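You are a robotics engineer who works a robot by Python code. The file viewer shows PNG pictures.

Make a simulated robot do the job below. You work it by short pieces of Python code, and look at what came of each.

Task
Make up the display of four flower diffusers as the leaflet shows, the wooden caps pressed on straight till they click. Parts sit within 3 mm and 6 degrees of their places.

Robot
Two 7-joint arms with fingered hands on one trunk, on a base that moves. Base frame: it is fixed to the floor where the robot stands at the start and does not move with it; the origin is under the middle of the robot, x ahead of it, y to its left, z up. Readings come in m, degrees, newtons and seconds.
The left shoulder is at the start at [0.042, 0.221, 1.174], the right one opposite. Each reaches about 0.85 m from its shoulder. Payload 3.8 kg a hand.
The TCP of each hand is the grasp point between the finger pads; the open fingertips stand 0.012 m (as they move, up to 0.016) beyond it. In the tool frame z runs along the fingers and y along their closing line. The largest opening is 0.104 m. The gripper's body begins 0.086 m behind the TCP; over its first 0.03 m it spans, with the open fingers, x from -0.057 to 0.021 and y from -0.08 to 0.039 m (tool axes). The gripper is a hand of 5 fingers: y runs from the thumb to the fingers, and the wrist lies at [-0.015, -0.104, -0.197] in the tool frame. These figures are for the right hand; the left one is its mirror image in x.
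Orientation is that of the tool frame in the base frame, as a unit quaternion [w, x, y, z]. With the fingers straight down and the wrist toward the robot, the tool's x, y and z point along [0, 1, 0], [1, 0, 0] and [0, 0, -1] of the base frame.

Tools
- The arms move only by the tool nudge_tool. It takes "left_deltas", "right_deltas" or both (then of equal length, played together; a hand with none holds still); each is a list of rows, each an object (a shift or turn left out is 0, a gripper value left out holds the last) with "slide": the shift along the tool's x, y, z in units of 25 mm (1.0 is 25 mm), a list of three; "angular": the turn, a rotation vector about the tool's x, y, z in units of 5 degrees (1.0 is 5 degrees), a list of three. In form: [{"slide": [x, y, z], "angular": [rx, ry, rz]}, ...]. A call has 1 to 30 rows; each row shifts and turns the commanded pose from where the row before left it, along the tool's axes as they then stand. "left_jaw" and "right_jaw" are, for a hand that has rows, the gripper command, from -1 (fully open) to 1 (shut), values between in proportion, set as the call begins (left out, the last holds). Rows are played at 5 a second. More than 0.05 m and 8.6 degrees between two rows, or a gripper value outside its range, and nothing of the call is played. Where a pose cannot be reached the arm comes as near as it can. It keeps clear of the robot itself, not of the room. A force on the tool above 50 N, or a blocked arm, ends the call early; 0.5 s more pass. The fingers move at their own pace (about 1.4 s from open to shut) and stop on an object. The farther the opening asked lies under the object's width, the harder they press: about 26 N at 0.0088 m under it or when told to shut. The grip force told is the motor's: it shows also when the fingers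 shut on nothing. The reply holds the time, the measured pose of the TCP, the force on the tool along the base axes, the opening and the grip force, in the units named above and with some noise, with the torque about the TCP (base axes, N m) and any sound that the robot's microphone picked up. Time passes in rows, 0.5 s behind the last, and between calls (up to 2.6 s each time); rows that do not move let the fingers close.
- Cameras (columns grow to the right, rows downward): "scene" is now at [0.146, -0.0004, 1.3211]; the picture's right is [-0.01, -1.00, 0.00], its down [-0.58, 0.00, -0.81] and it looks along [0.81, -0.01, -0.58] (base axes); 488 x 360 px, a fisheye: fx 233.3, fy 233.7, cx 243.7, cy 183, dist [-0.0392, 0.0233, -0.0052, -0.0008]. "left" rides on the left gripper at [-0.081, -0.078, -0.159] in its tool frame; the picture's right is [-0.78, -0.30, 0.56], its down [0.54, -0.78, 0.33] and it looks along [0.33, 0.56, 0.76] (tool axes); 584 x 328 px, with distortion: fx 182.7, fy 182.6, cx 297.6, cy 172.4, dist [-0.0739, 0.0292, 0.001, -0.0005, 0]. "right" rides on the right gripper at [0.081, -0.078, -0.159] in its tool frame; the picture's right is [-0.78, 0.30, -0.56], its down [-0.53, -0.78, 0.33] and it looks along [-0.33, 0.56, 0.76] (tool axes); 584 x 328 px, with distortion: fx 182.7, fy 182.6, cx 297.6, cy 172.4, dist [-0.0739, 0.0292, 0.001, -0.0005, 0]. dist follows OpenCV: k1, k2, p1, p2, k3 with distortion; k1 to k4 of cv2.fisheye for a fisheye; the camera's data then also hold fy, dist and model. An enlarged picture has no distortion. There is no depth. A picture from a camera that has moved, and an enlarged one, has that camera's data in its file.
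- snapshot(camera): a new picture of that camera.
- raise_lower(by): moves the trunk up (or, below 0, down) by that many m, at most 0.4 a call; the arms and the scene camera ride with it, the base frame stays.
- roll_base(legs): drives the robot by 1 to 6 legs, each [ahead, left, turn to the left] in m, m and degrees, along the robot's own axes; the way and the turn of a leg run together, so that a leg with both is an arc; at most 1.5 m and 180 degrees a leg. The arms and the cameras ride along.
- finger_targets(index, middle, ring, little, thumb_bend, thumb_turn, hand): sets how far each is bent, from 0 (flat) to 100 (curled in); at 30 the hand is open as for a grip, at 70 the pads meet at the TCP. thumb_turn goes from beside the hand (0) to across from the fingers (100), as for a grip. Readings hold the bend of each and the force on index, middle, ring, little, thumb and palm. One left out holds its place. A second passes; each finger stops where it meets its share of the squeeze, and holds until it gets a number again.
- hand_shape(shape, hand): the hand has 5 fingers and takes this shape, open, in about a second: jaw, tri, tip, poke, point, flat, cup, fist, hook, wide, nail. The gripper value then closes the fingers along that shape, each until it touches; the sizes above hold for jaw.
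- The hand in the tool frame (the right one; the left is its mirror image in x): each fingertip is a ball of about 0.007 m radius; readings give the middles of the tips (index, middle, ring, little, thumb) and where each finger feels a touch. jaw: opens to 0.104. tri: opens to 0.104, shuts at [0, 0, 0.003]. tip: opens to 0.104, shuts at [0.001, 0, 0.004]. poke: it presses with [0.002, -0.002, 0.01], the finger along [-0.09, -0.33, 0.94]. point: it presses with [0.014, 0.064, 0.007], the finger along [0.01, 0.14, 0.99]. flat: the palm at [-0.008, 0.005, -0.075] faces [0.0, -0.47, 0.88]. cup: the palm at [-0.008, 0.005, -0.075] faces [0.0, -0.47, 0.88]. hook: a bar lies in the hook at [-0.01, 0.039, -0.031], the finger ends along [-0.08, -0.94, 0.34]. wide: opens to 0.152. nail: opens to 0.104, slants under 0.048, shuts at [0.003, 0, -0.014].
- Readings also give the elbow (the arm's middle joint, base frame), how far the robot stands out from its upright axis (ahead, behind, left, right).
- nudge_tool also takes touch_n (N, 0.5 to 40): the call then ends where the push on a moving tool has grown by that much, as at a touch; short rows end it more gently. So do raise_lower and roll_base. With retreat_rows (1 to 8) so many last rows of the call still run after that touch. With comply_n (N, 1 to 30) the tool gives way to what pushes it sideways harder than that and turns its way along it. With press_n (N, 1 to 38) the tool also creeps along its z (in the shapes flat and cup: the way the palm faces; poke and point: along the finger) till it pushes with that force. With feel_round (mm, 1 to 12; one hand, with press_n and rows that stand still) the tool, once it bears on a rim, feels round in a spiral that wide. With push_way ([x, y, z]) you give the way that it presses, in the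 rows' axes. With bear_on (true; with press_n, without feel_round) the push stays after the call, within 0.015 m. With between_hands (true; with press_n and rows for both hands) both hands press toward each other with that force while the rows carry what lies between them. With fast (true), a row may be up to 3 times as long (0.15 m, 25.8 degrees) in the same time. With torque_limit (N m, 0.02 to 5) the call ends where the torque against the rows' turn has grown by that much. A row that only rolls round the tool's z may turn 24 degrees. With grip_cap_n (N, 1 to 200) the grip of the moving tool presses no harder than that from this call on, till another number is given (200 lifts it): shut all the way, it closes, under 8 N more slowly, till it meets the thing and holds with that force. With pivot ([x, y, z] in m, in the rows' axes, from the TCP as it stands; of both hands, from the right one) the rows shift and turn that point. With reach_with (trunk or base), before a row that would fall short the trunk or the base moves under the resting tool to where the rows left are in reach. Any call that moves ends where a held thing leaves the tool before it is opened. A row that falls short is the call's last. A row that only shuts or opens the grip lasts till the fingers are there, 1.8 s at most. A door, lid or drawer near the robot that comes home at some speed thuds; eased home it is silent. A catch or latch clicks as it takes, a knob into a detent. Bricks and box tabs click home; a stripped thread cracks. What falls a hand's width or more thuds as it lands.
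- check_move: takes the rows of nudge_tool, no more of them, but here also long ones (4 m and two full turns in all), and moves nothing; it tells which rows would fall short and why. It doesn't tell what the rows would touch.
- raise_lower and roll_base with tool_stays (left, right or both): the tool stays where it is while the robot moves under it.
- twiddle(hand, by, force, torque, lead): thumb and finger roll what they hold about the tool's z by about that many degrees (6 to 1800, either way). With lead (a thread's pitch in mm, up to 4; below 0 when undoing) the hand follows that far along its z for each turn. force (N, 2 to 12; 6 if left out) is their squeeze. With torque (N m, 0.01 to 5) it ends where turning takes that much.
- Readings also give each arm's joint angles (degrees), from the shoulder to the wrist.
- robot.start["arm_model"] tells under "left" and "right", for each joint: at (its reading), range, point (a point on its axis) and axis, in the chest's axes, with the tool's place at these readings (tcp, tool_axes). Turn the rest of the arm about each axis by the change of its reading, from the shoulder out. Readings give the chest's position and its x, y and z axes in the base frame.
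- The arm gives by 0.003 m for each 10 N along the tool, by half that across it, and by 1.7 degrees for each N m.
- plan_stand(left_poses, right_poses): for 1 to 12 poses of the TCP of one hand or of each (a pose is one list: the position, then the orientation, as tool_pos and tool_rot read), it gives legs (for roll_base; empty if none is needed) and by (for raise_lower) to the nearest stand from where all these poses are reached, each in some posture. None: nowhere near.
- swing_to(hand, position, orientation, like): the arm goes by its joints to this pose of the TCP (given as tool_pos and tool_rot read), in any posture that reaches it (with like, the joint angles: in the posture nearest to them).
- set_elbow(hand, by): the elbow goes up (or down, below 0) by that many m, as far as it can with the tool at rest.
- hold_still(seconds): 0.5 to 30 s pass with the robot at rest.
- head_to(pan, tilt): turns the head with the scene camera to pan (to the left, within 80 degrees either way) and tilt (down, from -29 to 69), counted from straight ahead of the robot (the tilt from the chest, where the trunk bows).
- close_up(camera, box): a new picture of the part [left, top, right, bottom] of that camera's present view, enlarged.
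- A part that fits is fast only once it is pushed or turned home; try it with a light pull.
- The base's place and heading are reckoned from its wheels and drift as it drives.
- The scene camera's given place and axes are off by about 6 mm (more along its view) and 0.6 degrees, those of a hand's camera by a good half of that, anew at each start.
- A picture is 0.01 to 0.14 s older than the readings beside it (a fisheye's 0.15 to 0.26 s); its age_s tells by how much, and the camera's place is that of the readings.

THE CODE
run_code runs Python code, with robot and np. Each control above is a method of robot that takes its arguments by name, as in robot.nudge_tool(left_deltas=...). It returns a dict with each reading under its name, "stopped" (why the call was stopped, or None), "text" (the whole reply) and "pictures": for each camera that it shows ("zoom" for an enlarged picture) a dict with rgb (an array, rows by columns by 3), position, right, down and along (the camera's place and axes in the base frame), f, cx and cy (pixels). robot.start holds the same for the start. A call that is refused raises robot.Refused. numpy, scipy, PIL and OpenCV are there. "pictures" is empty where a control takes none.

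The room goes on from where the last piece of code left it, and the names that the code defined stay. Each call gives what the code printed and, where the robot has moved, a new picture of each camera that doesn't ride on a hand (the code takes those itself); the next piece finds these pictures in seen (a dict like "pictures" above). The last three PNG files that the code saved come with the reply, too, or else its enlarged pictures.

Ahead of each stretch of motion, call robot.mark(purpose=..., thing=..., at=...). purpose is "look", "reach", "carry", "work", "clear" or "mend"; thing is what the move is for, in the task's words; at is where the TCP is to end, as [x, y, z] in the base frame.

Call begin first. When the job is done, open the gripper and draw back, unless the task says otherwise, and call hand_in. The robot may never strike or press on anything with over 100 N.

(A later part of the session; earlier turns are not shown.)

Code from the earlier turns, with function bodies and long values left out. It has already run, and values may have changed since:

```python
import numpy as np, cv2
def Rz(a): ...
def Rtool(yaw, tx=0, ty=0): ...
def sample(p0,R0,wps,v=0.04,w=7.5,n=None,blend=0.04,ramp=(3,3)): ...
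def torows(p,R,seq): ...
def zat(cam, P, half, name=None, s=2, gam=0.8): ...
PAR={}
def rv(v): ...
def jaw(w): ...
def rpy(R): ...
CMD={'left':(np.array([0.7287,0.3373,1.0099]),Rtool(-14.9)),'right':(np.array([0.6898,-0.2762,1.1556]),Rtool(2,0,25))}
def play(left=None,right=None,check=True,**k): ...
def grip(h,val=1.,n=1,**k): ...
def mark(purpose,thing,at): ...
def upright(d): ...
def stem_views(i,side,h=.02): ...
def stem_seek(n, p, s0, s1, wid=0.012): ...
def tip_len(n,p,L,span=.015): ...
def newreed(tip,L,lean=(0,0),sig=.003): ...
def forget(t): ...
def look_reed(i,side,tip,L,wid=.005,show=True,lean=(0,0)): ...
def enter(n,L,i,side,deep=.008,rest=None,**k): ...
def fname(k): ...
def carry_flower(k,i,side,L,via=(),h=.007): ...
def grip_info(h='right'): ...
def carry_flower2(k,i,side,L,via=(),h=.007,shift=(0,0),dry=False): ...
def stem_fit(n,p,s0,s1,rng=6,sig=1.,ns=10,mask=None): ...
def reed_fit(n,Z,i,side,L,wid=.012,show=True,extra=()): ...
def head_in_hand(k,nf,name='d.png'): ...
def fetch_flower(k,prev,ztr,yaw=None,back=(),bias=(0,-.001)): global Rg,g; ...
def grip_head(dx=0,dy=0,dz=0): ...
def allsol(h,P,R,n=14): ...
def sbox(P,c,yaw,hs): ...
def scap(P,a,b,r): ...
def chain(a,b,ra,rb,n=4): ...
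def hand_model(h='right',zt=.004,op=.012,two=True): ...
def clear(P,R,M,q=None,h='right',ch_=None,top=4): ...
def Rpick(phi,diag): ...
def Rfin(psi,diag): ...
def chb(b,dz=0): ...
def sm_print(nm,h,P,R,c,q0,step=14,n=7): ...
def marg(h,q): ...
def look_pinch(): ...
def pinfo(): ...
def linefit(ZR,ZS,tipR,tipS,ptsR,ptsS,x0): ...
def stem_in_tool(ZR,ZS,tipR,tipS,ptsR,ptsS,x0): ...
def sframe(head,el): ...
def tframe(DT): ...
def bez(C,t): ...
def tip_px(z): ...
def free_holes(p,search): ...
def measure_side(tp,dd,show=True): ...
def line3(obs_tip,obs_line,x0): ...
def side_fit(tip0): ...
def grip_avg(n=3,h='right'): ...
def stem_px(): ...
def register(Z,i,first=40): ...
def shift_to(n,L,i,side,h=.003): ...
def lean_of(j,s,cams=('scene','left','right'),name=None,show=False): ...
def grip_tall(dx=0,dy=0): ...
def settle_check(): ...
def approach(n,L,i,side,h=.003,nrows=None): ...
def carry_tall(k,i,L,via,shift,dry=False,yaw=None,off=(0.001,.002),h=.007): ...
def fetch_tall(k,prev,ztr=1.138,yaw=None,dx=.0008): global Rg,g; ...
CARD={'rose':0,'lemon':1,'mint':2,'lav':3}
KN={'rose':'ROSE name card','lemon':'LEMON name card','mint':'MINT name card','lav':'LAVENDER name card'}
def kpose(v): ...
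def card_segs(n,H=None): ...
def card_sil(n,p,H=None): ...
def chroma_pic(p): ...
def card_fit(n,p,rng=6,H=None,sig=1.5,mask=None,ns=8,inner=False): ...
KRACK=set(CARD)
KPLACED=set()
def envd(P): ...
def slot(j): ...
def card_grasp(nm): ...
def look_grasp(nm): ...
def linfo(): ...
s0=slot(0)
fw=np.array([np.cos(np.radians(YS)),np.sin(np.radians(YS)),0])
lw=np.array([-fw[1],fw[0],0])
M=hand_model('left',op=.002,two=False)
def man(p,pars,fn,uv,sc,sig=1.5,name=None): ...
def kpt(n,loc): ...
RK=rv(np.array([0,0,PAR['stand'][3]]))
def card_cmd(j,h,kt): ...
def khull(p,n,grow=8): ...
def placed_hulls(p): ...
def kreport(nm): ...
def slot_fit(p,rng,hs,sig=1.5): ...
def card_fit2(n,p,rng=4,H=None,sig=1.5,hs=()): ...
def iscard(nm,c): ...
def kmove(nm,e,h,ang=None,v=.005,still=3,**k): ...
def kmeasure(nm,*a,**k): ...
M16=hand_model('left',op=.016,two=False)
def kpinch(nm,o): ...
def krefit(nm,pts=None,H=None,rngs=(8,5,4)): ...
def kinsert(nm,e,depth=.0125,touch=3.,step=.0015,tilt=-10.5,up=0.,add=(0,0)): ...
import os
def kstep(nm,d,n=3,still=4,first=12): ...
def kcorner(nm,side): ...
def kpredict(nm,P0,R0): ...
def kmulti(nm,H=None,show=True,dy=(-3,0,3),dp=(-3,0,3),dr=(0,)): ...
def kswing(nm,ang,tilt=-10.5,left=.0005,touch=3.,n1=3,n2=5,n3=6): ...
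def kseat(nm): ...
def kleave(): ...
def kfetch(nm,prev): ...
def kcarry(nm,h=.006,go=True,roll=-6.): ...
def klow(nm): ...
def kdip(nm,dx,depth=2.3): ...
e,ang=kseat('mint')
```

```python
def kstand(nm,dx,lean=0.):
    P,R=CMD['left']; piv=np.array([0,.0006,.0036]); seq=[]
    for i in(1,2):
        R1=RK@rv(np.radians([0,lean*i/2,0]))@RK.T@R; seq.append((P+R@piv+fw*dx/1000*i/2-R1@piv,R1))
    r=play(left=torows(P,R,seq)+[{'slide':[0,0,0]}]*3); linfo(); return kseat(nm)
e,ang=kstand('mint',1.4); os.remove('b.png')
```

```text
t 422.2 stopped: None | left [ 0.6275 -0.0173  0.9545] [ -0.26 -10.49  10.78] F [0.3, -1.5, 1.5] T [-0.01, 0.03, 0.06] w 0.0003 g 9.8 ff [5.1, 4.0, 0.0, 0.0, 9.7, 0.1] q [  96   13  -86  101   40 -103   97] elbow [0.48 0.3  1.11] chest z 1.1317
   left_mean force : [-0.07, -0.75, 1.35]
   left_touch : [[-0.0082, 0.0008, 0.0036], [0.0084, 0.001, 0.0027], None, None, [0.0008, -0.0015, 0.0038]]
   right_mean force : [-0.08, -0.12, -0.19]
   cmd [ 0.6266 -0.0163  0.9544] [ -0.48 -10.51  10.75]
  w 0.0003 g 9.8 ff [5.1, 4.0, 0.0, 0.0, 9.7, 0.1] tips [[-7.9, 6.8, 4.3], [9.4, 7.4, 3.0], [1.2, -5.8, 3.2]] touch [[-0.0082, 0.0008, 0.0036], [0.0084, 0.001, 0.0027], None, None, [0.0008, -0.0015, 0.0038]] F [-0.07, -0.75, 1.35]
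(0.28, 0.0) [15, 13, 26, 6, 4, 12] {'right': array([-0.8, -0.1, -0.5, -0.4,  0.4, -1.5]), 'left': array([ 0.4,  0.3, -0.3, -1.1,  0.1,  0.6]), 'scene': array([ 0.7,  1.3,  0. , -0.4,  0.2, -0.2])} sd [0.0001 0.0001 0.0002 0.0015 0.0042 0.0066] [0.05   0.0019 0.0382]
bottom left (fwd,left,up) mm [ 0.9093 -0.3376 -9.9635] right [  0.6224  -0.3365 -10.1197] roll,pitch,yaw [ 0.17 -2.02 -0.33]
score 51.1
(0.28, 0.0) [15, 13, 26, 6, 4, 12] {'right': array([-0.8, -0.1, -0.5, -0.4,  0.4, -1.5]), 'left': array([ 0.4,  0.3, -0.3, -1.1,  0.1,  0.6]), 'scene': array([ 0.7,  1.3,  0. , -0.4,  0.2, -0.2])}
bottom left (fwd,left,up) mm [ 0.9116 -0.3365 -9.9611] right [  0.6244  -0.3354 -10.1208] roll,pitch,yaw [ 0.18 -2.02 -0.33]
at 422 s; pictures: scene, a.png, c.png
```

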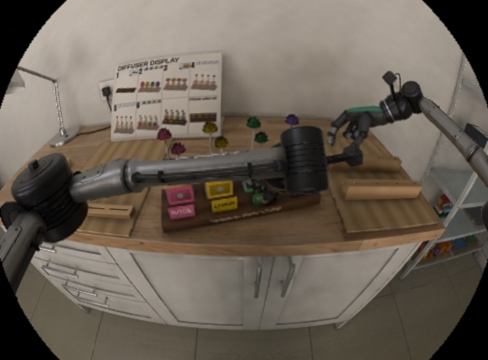

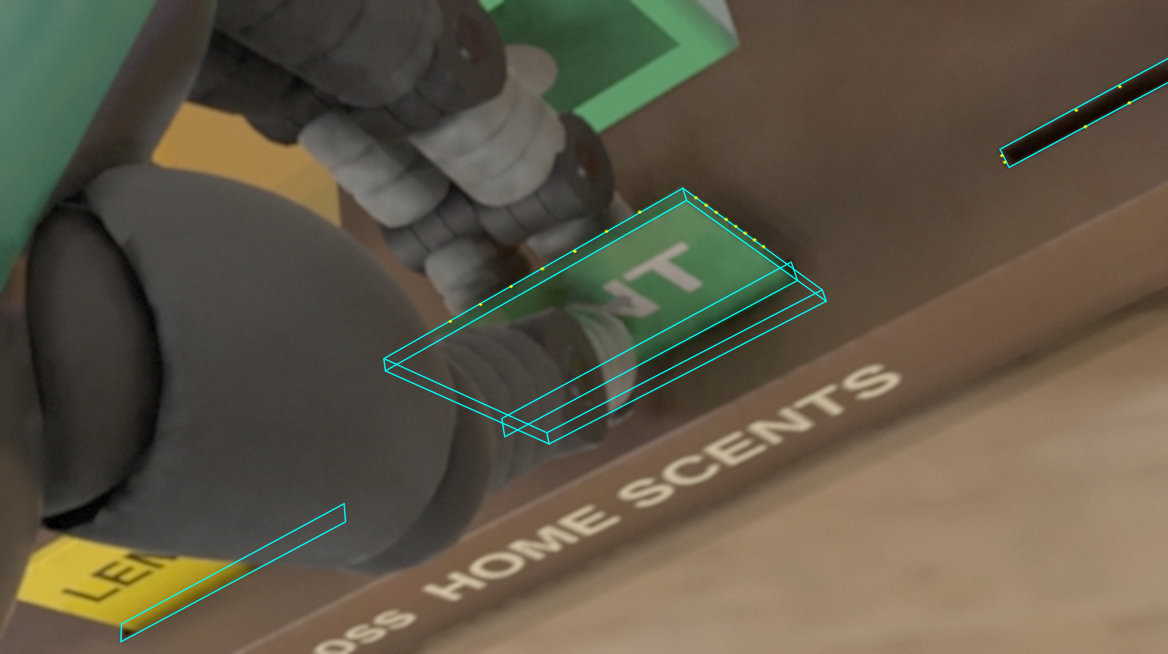

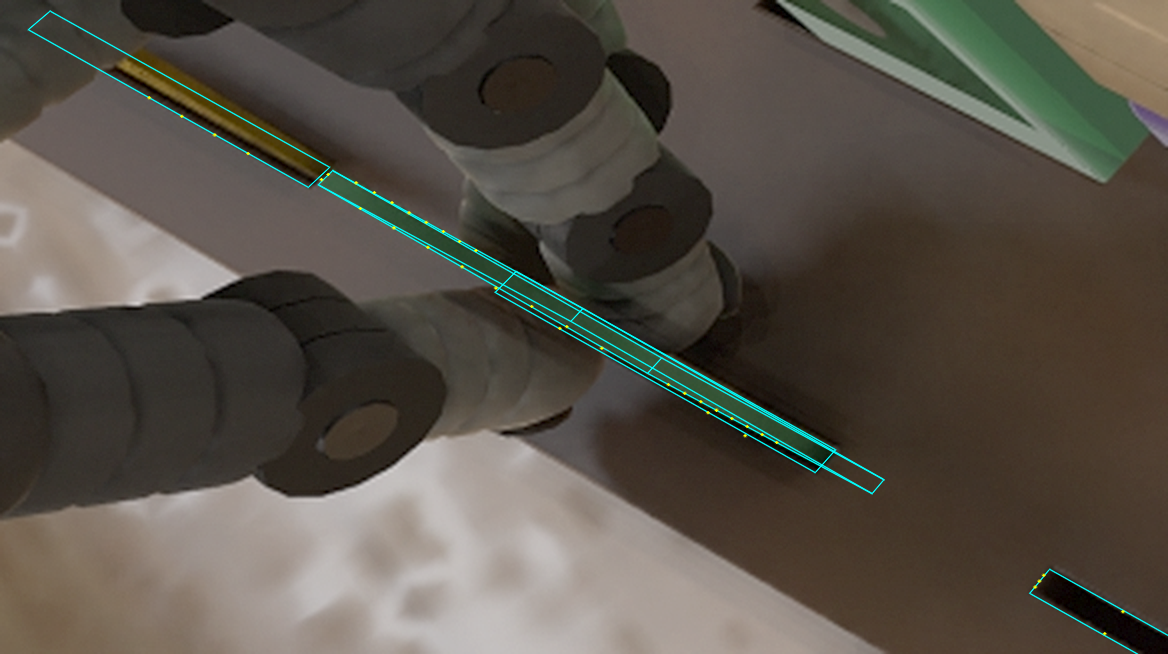

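```python
p0,R0=CMD['left']; mark('clear',KN['mint'],p0+[0,0,.037]-fw*.012+lw*.012)
r=grip('left',jaw(.008),2); linfo(); e,ang=kseat('mint'); os.remove('b.png'); os.remove('a.png')
```

```text
t 423.9 stopped: None | left [ 0.6278 -0.017   0.9541] [ -0.26 -10.49  10.78] F [1.2, 0.4, 0.1] T [0.01, -0.02, 0.04] w 0.0063 g 0.0 ff [0.0, 0.0, 0.0, 0.0, 0.0, 0.0] q [  96   13  -86  101   40 -103   97] elbow [0.48 0.3  1.11] chest z 1.1317
   left_mean force : [0.08, -0.26, 0.64]
   right_mean force : [-0.01, -0.02, -0.13]
   cmd [ 0.6266 -0.0163  0.9544] [ -0.48 -10.51  10.75]
  w 0.0063 g 0.0 ff [0.0, 0.0, 0.0, 0.0, 0.0, 0.0] tips [[-9.4, 10.8, 3.4], [9.1, 11.9, 4.4], [0.5, -12.7, 3.6]] touch [[-0.0082, 0.0008, 0.0036], [0.0084, 0.001, 0.0027], None, None, [0.0008, -0.0015, 0.0038]] F [0.08, -0.26, 0.64]
(0.28, 0.0) [15, 12, 26, 6, 4, 17] {'right': array([-0.9, -0.1, -1. , -0.5,  0.6, -1.7]), 'left': array([ 0.3,  0.2, -0.3, -1. ,  0.1,  0.6]), 'scene': array([ 1. ,  1.4, -0.2, -0.4,  0.2, -0.1])} sd [0.0001 0.0001 0.0001 0.0015 0.0043 0.0065] [0.05   0.0019 0.0382]
bottom left (fwd,left,up) mm [  1.4036  -0.4278 -10.1743] right [  0.9998  -0.4262 -10.1651] roll,pitch,yaw [-0.01 -0.41 -0.46]
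score 50.1
(0.28, 0.0) [15, 12, 26, 6, 4, 17] {'right': array([-0.9, -0.1, -1. , -0.5,  0.6, -1.7]), 'left': array([ 0.3,  0.2, -0.3, -1. ,  0.1,  0.6]), 'scene': array([ 1. ,  1.4, -0.2, -0.4,  0.2, -0.1])}
bottom left (fwd,left,up) mm [  1.4042  -0.4279 -10.1741] right [  1.      -0.4263 -10.1655] roll,pitch,yaw [-0.01 -0.41 -0.46]
at 424 s; pictures: scene, c.png
```

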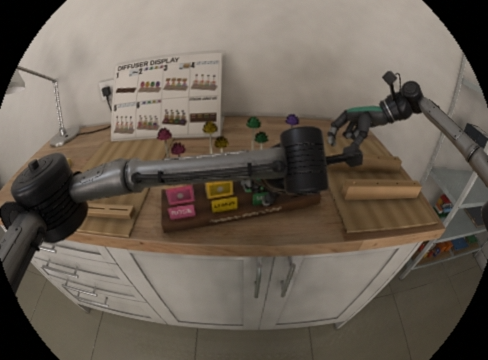

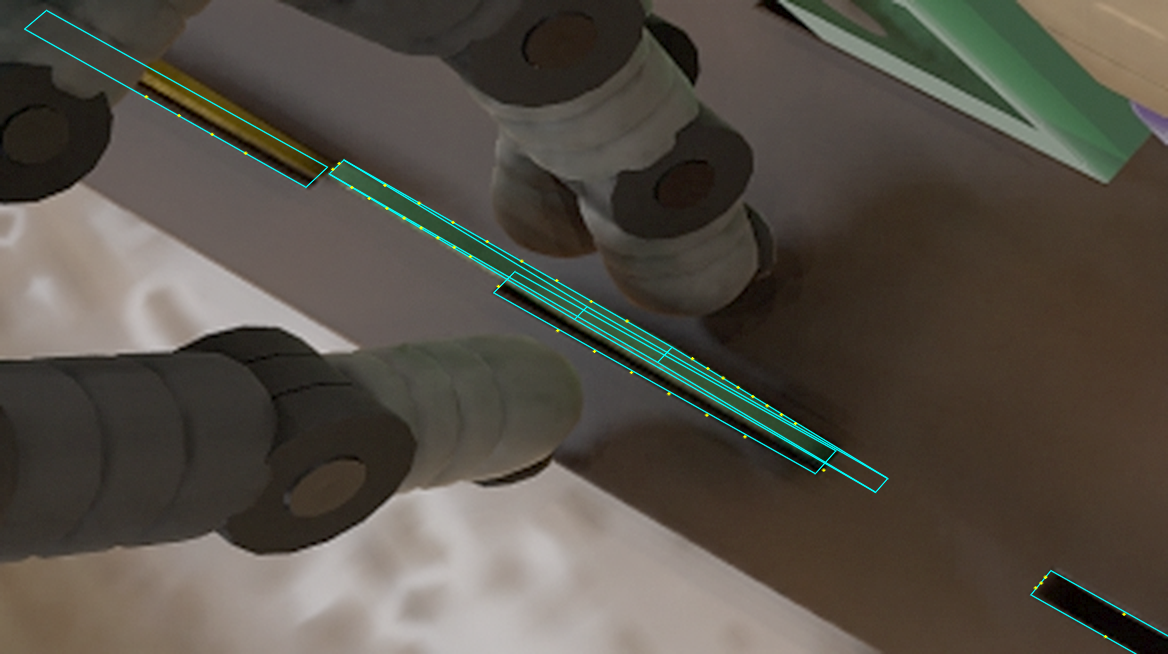

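```python
def kfetch(nm,prev):
    KPLACED.add(prev); p0,R0=CMD['left']
    seq=sample(p0,R0,kleave(),v=.014,w=2.5,blend=.008,ramp=(3,1))
    p1,R1=seq[-1]; G,RG=card_grasp(nm)
    wps=[(np.array([.58,.17,1.0]),R1),(np.array([.61,.29,1.0]),Rtool(0,-9)),(G+[-.006,-.012,.042],RG),(G+[0,0,.02],RG),(G,RG)]
    seq2=sample(p1,R1,wps,v=.038,w=4,blend=.025,ramp=(3,7)); cl=[clear(P,R,M16,h='left',top=1)[0] for P,R in seq2]; print(len(seq2),cl)
    assert min(cl)[0]>=3
    r=play(left=torows(p0,R0,seq)); mark('reach',KN[nm],G)
    r=play(left=torows(*CMD['left'],seq2)+[{'slide':[0,0,0]}],left_jaw=jaw(.018)); linfo()
    return look_grasp(nm)
o=kfetch('lav','mint'); z=zat('scene',slot(1)+[0,0,.015],.13,'c.png')
```

```text
17 [(14, 'index', 'bot2'), (15, 'fingers', 'bot1'), (16, 'fingers', 'bot1'), (18, 'fingers', 'bot0'), (19, 'fingers', 'bot0'), (15, 'index', 'bot0'), (26, 'index', 'bot0'), (56, 'index', 'fl0L'), (63, 'thumb', 'krack'), (60, 'thumb', 'krack'), (53, 'fingers', 'k_lav'), (32, 'fingers', 'k_lav'), (27, 'fingers', 'k_lav'), (18, 'fingers', 'k_lav'), (8, 'fingers', 'k_lav'), (6, 'fingers', 'k_lav'), (6, 'fingers', 'k_lav')]
t 425.3 stopped: None | left [ 0.6142 -0.0052  0.9921] [ -0.42 -10.64  10.63] F [-0.1, 0.1, -0.4] T [0.02, 0.02, 0.0] w 0.0064 g 0.1 ff [0.0, 0.1, 0.0, 0.0, 0.0, 0.1] q [  98   14  -82  104   43 -107   96] elbow [0.48 0.31 1.12] chest z 1.1317
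   cmd [ 0.6129 -0.0063  0.9914] [ -0.48 -10.51  10.75]
t 429.1 stopped: None | left [0.6547 0.4415 0.9514] [ 0.15 -7.05 -6.34] F [-0.3, 0.0, 0.1] T [0.0, 0.03, -0.01] w 0.0162 g 0.1 ff [0.0, 0.0, 0.0, 0.1, 0.0, 0.0] q [ 87  95 -77 115  73 -50  27] elbow [0.22 0.59 1.13] chest z 1.1326
   cmd [0.6532 0.4408 0.9506] [ 0.  -7.  -6.5]
  w 0.0162 g 0.1 ff [0.0, 0.0, 0.0, 0.1, 0.0, 0.0] tips [[-9.0, 17.1, 4.0], [9.7, 14.9, 4.0], [-0.4, -16.9, 2.3]] touch [[-0.0082, 0.0008, 0.0036], [0.0084, 0.001, 0.0027], None, None, [0.0008, -0.0015, 0.0038]] F [0.08, -0.26, 0.64]
(0.32, 0.0) 17 shot [ 0.1 -0.2 -0.4  0.8 -0.2 -0.1] card top in tool mm [-1.0462  1.1391 -5.6076] normal in tool [-0.0033  0.9926  0.1213] [[-0.009, 0.0171, 0.004], [0.0097, 0.0149, 0.004], [0.0239, -0.0071, -0.0547], [0.0365, -0.0089, -0.0622], [-0.0004, -0.0169, 0.0023]]
at 429 s; pictures: scene, a.png, b.png, c.png
```

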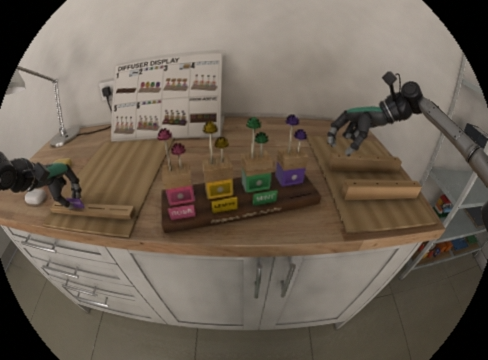

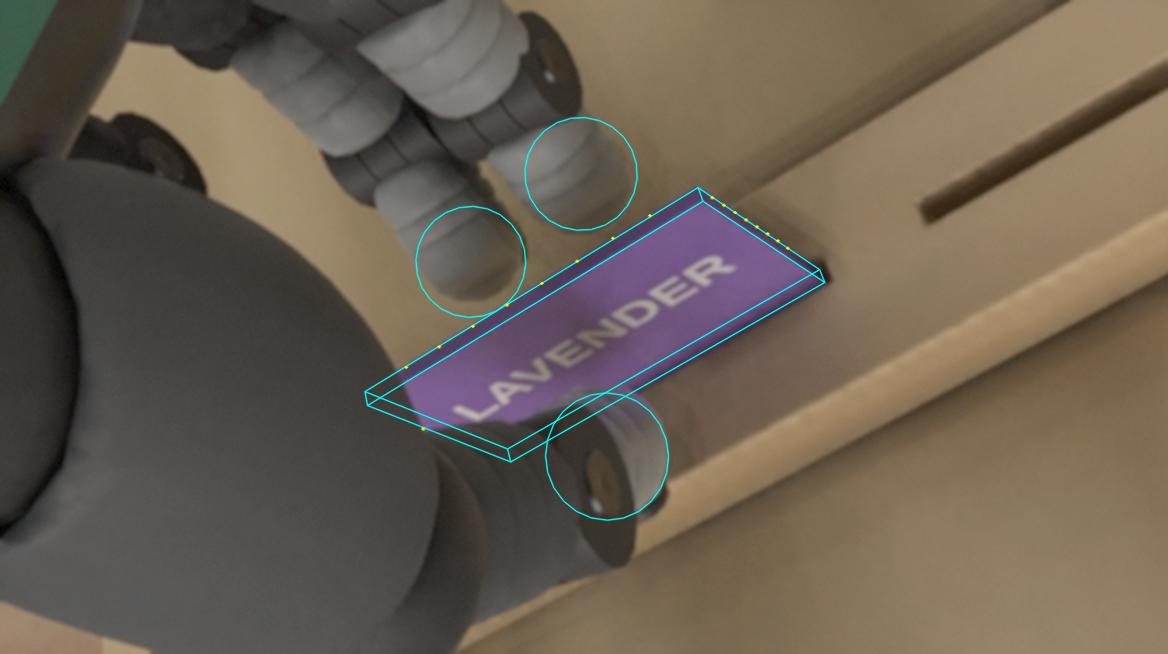

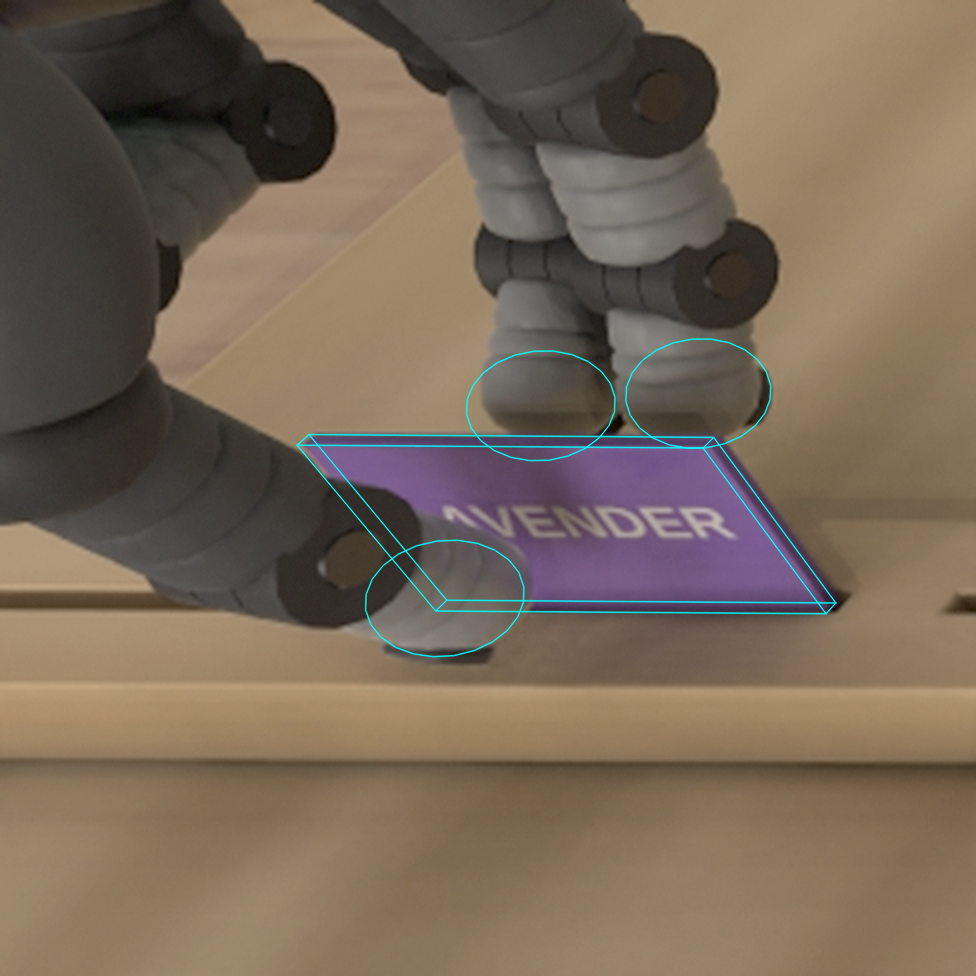

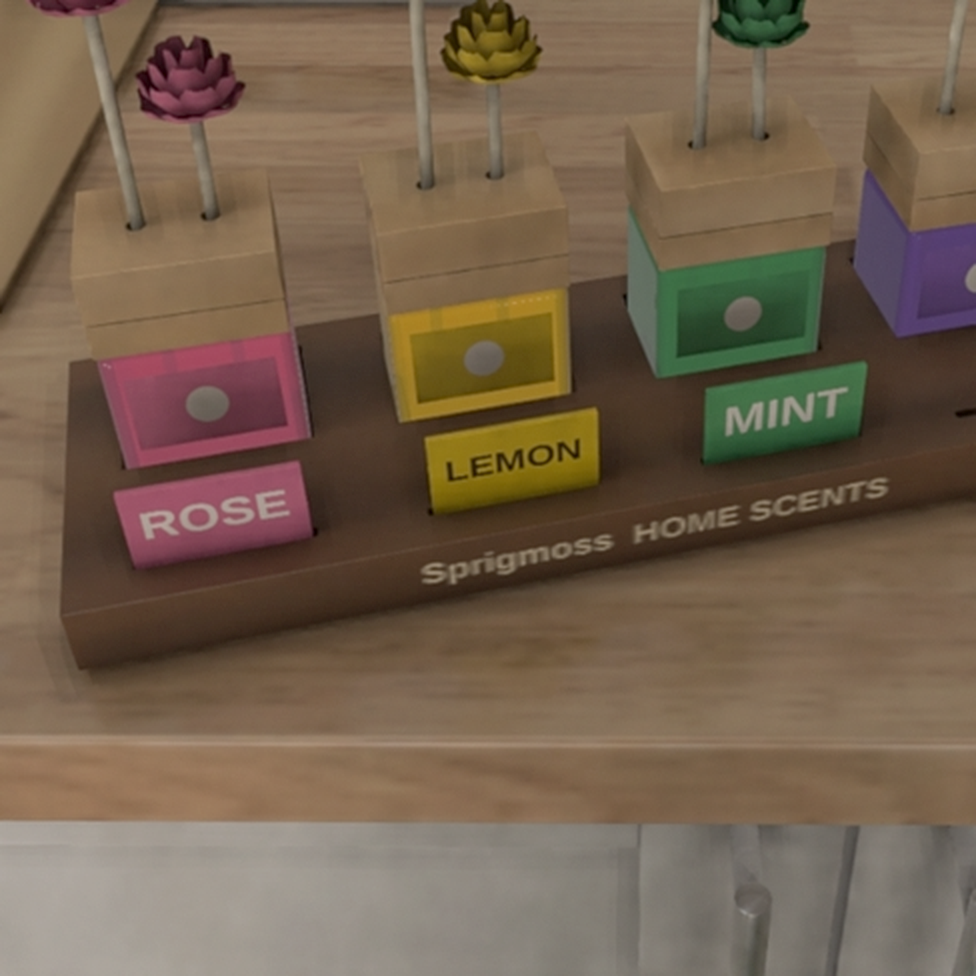

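```python
kpinch('lav',o); os.remove('b.png')
def kcarry(nm,h=.0055,go=True,roll=-5.5):
    j=CARD[nm]; s=slot(j); p0,R0=CMD['left']; KRACK.discard(nm); W_,T_,H_=PAR['kdim']
    Rk=kpose(PAR['k_'+nm])[1]@rv(np.radians([-.3,-.7,-1.8])); kt=(np.array([-.0008,.0004,-.0072]),R0.T@Rk)
    Rc=RK@rv(np.radians([roll,-1.5,0])); Rs=Rc@kt[1].T; top=s+RK@np.array([.0002,W_/2-.0035,h])-Rc@[0,W_/2,-H_]; H0=top-Rs@kt[0]; zc=1.008
    wps=[(p0+[0,0,.022],R0),(p0+[-.016,-.02,.05],R0),(np.r_[(s0-fw*.018+lw*.07)[:2],zc],Rtool(5,-7)),(np.r_[(s-fw*.014+lw*.028)[:2],zc],Rs),(H0+[0,0,.012],Rs),(H0,Rs)]
    seq=sample(p0,R0,wps,v=.037,w=4,blend=.025,ramp=(7,8)); Mk=dict(M)
    Mk['card']=[(kt[0]+kt[1]@[0,y,-H_+z],.001) for y in np.linspace(-.025,.025,7) for z in(0,.015)]
    rows=torows(p0,R0,seq)+[{'slide':[0,0,0]}]*4
    if not go:
        print(len(seq),H0,rpy(Rs))
        for P,R in seq: print('  ',P.round(4),[c for c in clear(P,R,Mk,h='left',top=4) if c[0]<14])
        Pr,Rr=CMD['right']; Mr=hand_model('right',op=.04,two=False); A=[(Rr@c+Pr,r) for v in Mr.values() for c,r in v]; B=[(Rs@c+H0,r) for v in M.values() for c,r in v]
        print('hand to hand',min(np.linalg.norm(a-b)-r1-r2 for a,r1 in A for b,r2 in B))
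        print(robot.check_move(left_deltas=rows)['text'][:200]); return kt
    mark('carry',KN[nm],s+[0,0,.022]); r=play(left=rows); linfo(); return kt
kt=kcarry('lav',go=False)
```

```text
dy -0.0005914863025608675
t 430.8 stopped: None | left [0.6538 0.4414 0.9514] [ 0.22 -6.97 -6.35] F [-0.8, 0.6, -0.3] T [0.01, -0.02, 0.01] w 0.0001 g 9.6 ff [5.6, 3.6, 0.0, 0.1, 9.1, 0.1] q [ 87  95 -77 115  73 -50  27] elbow [0.22 0.59 1.13] chest z 1.1326
   left_mean force : [-0.22, 0.01, 0.09]
   left_touch : [[-0.0093, 0.0009, 0.003], [0.0091, 0.0011, 0.0019], None, None, [-0.0002, -0.0017, 0.0027]]
   right_mean force : [-0.15, 0.12, 0.0]
   cmd [0.6527 0.4408 0.9506] [ 0.  -7.  -6.5]
  w 0.0001 g 9.6 ff [5.6, 3.6, 0.0, 0.1, 9.1, 0.1] tips [[-9.5, 4.8, 3.2], [8.9, 6.1, 3.4], [0.2, -6.8, 3.4]] touch [[-0.0093, 0.0009, 0.003], [0.0091, 0.0011, 0.0019], None, None, [-0.0002, -0.0017, 0.0027]] F [-0.22, 0.01, 0.09]
24 [ 0.6389 -0.0996  0.9729] [-5.26 -7.56 11.23]
   [0.6527 0.4408 0.9556] [(-4, 'card', 'krack'), (10, 'card', 'counter')]
   [0.6524 0.4405 0.9656] [(6, 'card', 'krack')]
   [0.6485 0.4356 0.9791] []
   [0.6404 0.4244 0.9932] []
   [0.6311 0.4029 1.0011] []
   [0.6222 0.3744 1.0023] []
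   [0.6118 0.341  1.0035] []
   [0.6014 0.3077 1.0047] []
   [0.591  0.2744 1.0059] []
   [0.5806 0.241  1.0071] []
   [0.5754 0.2066 1.0079] []
   [0.58  0.172 1.008] []
   [0.5858 0.1376 1.008 ] []
   [0.5915 0.1031 1.008 ] []
   [0.5973 0.0687 1.008 ] []
   [0.6031 0.0342 1.008 ] []
   [ 0.6088 -0.0003  1.008 ] []
   [ 0.6139 -0.0304  1.008 ] []
   [ 0.6183 -0.0562  1.0078] []
   [ 0.6244 -0.0765  1.0032] []
   [ 0.6318 -0.0894  0.9942] []
   [ 0.6372 -0.0972  0.9852] [(7, 'fingers', 'bot3'), (7, 'index', 'bot3')]
   [ 0.6389 -0.0996  0.9772] [(5, 'fingers', 'bot3'), (5, 'index', 'bot3'), (9, 'card', 'stand'), (12, 'fingers', 'bot2')]
   [ 0.6389 -0.0996  0.9729] [(3, 'fingers', 'bot3'), (3, 'index', 'bot3'), (4, 'card', 'stand'), (11, 'fingers', 'bot2')]
hand to hand 0.08798586259012245
every row is in reach
left fingertips at the last pose, as now bent (base frame): [[0.646, -0.108, 0.971], [0.644, -0.09, 0.97], [0.619, -0.073, 1.031], [0.616, -0.062, 1.035], [0.634, -0.101, 0.969]]
at 431 s; pictures: scene, a.png
```

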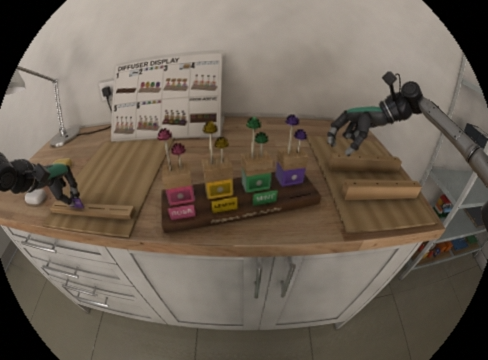

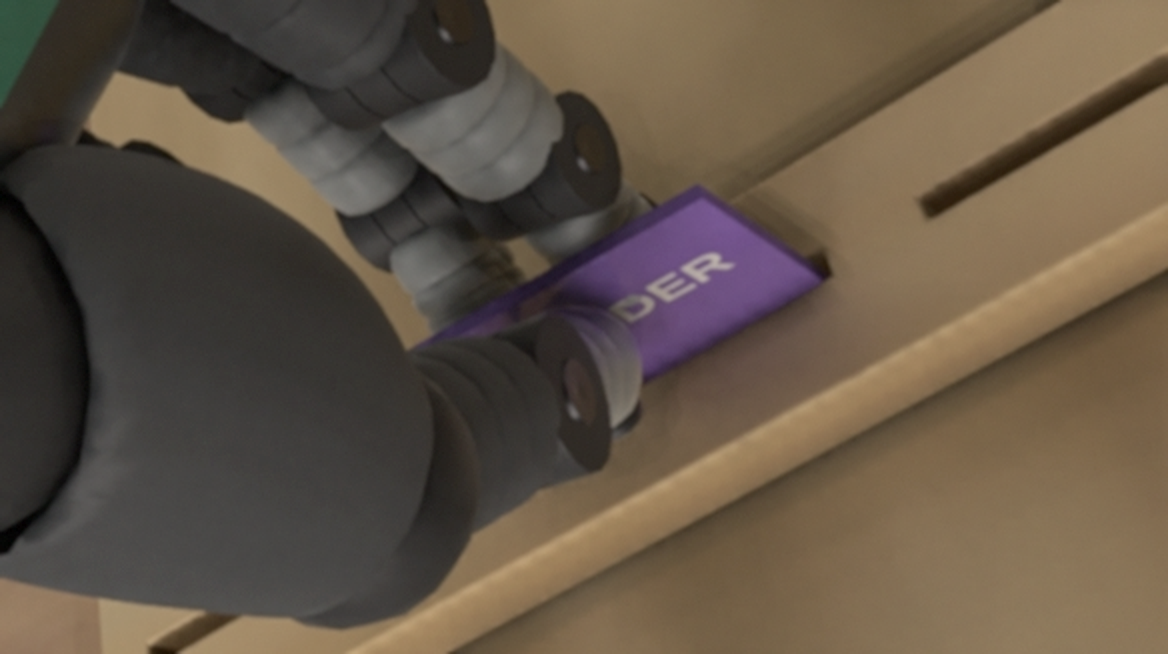

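```python
kt=kcarry('lav')
e,ang=kmeasure('lav',kt,first=20); e,ang=kmulti('lav',dr=(-1.5,1.5))
```

```text
t 436.6 stopped: None | left [ 0.6385 -0.1014  0.9725] [-5.22 -7.4  11.33] F [-0.3, 0.3, 0.3] T [0.0, -0.01, 0.01] w 0.0001 g 10.4 ff [5.1, 3.7, 0.0, 0.1, 8.9, 0.0] q [ 99  -1 -85  82  44 -97  97] elbow [0.47 0.23 1.13] chest z 1.1298
   left_mean force : [0.21, -0.16, -0.1]
   left_touch : [[-0.0079, -0.0003, 0.0045], [0.0092, 0.002, 0.0032], None, None, [0.0004, -0.0017, 0.0034]]
   right_mean force : [0.01, 0.17, 0.11]
   cmd [ 0.6389 -0.0996  0.9729] [-5.26 -7.56 11.23]
  w 0.0001 g 10.4 ff [5.1, 3.7, 0.0, 0.1, 8.9, 0.0] tips [[-9.5, 4.8, 3.2], [8.9, 6.1, 3.4], [0.4, -6.1, 1.8]] touch [[-0.0079, -0.0003, 0.0045], [0.0092, 0.002, 0.0032], None, None, [0.0004, -0.0017, 0.0034]] F [0.21, -0.16, -0.1]
(0.4, 0.007) [20, 24, 31, 7, 13, 15] {'right': array([-0.4, -0.2, -0.5, -0.4,  0.2, -0.8]), 'left': array([-0.3,  0.6,  0.1, -1.3, -0.3, -0.4]), 'scene': array([ 0.7,  1.4,  0.2, -0.3,  0.2, -0.2])} sd [0.0001 0.0001 0.0001 0.0016 0.0021 0.0043] [0.05   0.0019 0.0382]
bottom left (fwd,left,up) mm [-0.5795 -4.3837  3.4387] right [-2.0847 -4.1394  8.1406] roll,pitch,yaw [-5.41 -1.17 -1.67]
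score 66.3
(0.39, 0.007) [20, 24, 35, 7, 13, 14] {'right': array([-0.1, -0.3, -0.6, -0.4,  0.2, -1.1]), 'left': array([-0.3,  0.7,  0.1, -1.3, -0.2, -0.3]), 'scene': array([ 0.7,  1.4,  0.3, -0.3,  0.2, -0.2])}
bottom left (fwd,left,up) mm [-0.6436 -4.3026  3.5613] right [-2.135  -4.0628  8.2192] roll,pitch,yaw [-5.36 -1.12 -1.66]
at 437 s; pictures: scene, a.png, b.png, c.png
```

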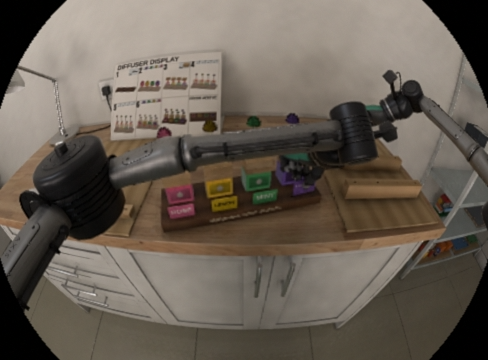

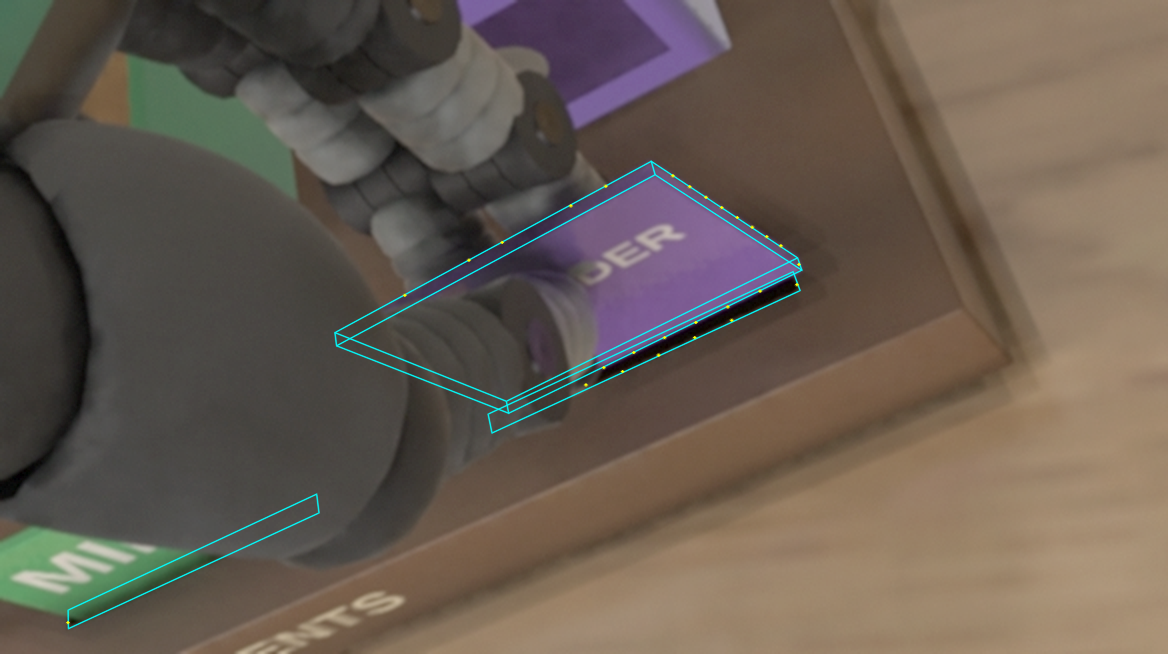

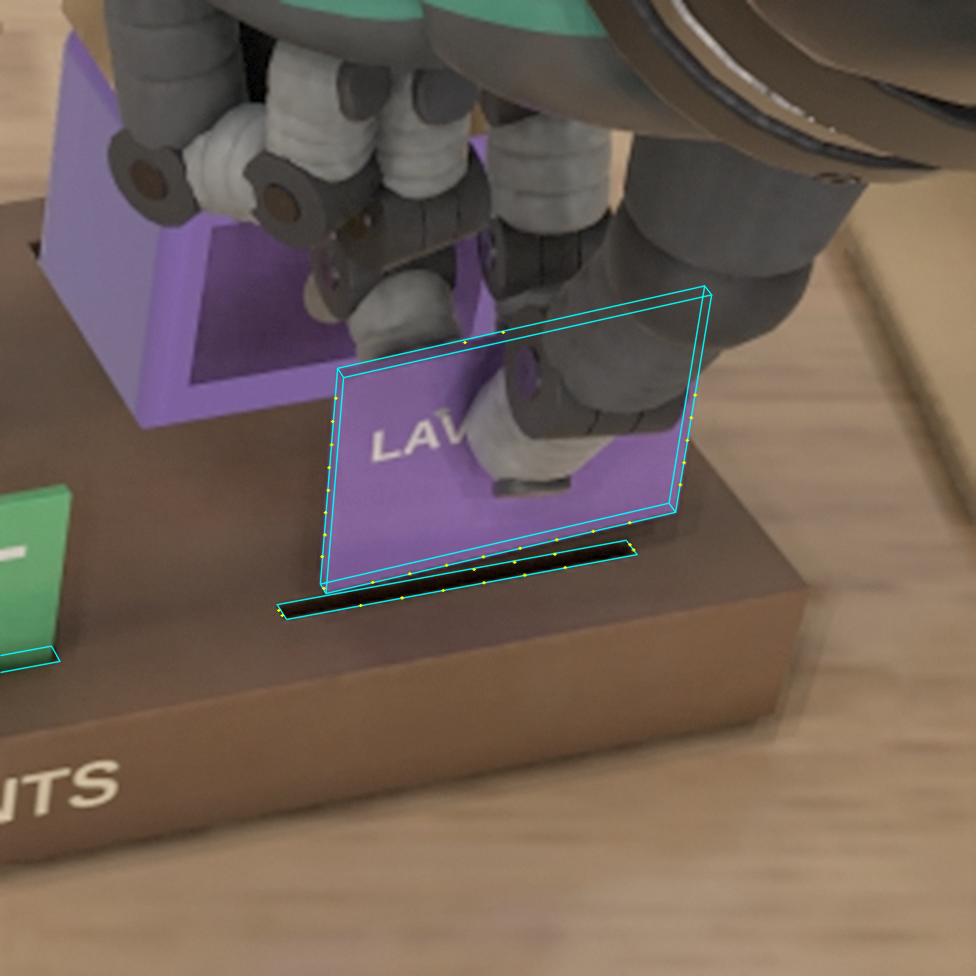

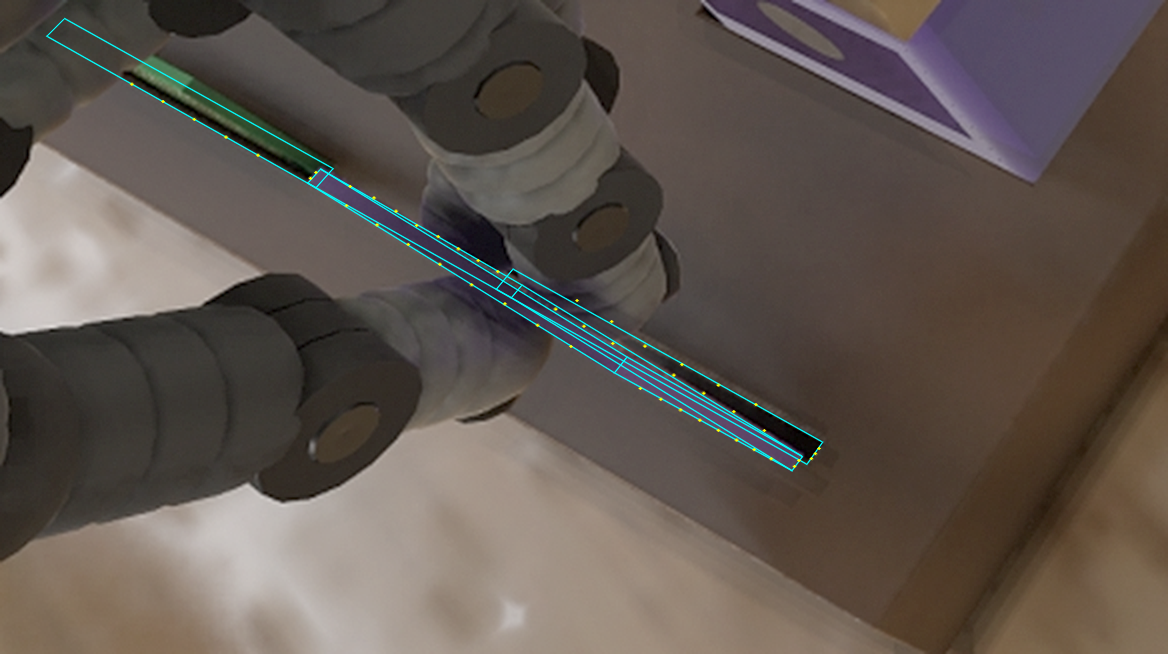

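```python
e,ang=kstep('lav',[.55,.5,-2.3],n=3,still=3); os.remove('a.png'); os.remove('b.png')
```

```text
t 437.9 stopped: None | left [ 0.639  -0.0993  0.9705] [-5.24 -7.56 11.34] F [-1.1, -0.6, 0.7] T [0.01, 0.0, -0.01] w 0.0001 g 9.9 ff [5.1, 3.7, 0.0, 0.0, 8.8, 0.1] q [ 99  -1 -85  83  44 -97  97] elbow [0.47 0.24 1.13] chest z 1.1298
   left_mean force : [-0.57, 0.21, -0.26]
   left_touch : [[-0.0077, 0.0003, 0.0046], [0.0089, 0.0028, 0.0036], None, None, [0.0, -0.0015, 0.0033]]
   right_mean force : [-0.38, 0.01, 0.2]
   cmd [ 0.6394 -0.099   0.9706] [-5.26 -7.56 11.23]
(0.49, 0.007) [19, 23, 36, 8, 14, 13] {'left': array([-0.4,  0.7,  0.1, -0.7,  0.3, -0. ]), 'scene': array([ 0.8,  1.2, -0.1, -0.4,  0.1, -0.2]), 'right': array([-0.1, -0.3,  0.4, -0.1,  0.2, -0.7])} sd [0.0001 0.0001 0.0001 0.0015 0.0021 0.0044] [0.05   0.0019 0.0382]
bottom left (fwd,left,up) mm [ 0.3586 -2.7514  2.7648] right [-1.1662 -2.5212  7.3082] roll,pitch,yaw [-5.23 -1.16 -1.7 ]
at 438 s; pictures: scene, c.png
```

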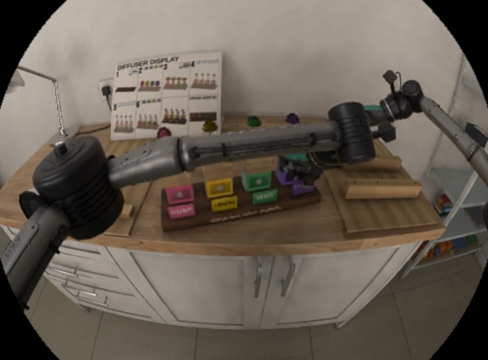

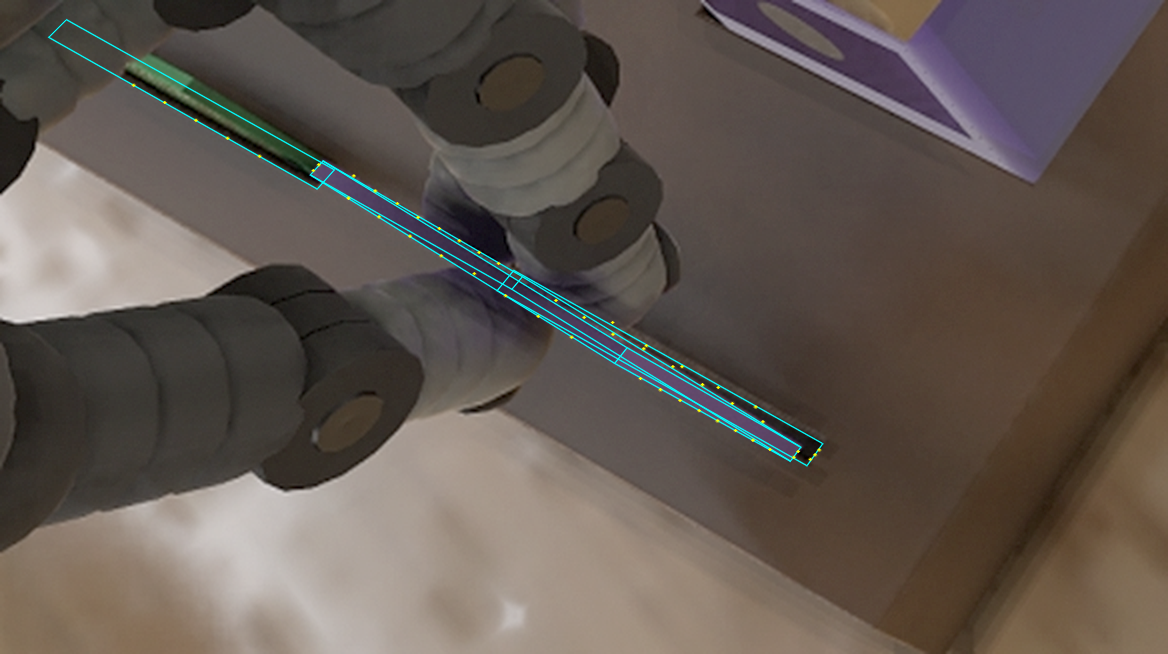

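```python
def kdip(nm,dx,depth=2.2):
    o=klow(nm); P,R=CMD['left']; tot=o[2]+depth; n_=int(np.ceil(tot/.8)); d=RK@np.array([dx/1000,0,0])
    seq=[(P+d+[0,0,-tot/1000*i/n_],R) for i in range(1,n_+1)]
    r=play(left=torows(P,R,seq)+[{'slide':[0,0,0]}]*2,touch_n=2.5); linfo()
    kpredict(nm,P,R); kmeasure(nm,None,first=14,H=.033); return kmulti(nm,H=.033,dy=(-2,0,2),dp=(-2,0,2))
e,ang=kdip('lav',0)
```

```text
t 440.0 stopped: stopped in row 8 (left hand): the force on the tool changed by as much as was asked; the commanded pose now lies on the row's line, as far along as the tool got | left [ 0.6399 -0.1007  0.9683] [-5.24 -7.56 11.34] F [-0.6, -1.0, 1.5] T [0.0, 0.03, 0.0] w 0.0001 g 9.8 ff [5.3, 3.8, 0.0, 0.1, 9.1, 0.0] q [100  -1 -86  82  45 -96  98] elbow [0.47 0.24 1.13] chest z 1.13
   left_touch : [[-0.0076, -0.0011, 0.0038], [0.0095, 0.0025, 0.0028], None, None, [-0.0005, -0.0025, 0.0031]]
   stopped in row 8 (left hand) : the force on the tool changed by as much as was asked; the commanded pose now lies on the row's line, as far along as the tool got
   cmd [ 0.6392 -0.0998  0.9681] [-5.37 -7.49 11.26]
  w 0.0001 g 9.8 ff [5.3, 3.8, 0.0, 0.1, 9.1, 0.0] tips [[-8.1, 4.2, 4.1], [8.9, 6.1, 3.4], [1.6, -6.6, 3.6]] touch [[-0.0076, -0.0011, 0.0038], [0.0095, 0.0025, 0.0028], None, None, [-0.0005, -0.0025, 0.0031]] F [-0.57, 0.21, -0.26]
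(0.34, 0.0) [10, 10, 13, 0, 2, 10] {'left': array([-0.1, -0.1, -0.1,  0.5, -0.5, -0.1]), 'scene': array([ 0.6,  1. ,  0.2, -0.3,  0.2, -0.1]), 'right': array([ 0.7,  0. ,  0.9, -0.1,  0.8,  0.8])} sd [0.0001 0.0002 0.0002 0.0025 0.0049 0.0072] [0.05   0.0019 0.0382]
bottom left (fwd,left,up) mm [-1.467  -3.4203 -1.8146] right [-2.8287 -3.0848  3.8058] roll,pitch,yaw [-6.42  2.57 -1.71]
score 27.1
(0.34, 0.0) [10, 16, 10, 1, 2, 10] {'left': array([ 0. , -0.1, -0.2,  0.4, -0.5,  0. ]), 'scene': array([ 0.5,  1.1,  0.2, -0.4,  0.3, -0.1]), 'right': array([ 0.7, -0.1,  1. , -0.1,  0.8,  0.8])}
bottom left (fwd,left,up) mm [ 2.1546 -2.5912 -1.7342] right [-3.0698 -2.2753  0.3133] roll,pitch,yaw [-2.28  1.42 -6.03]
at 440 s; pictures: scene, a.png, b.png, c.png
```

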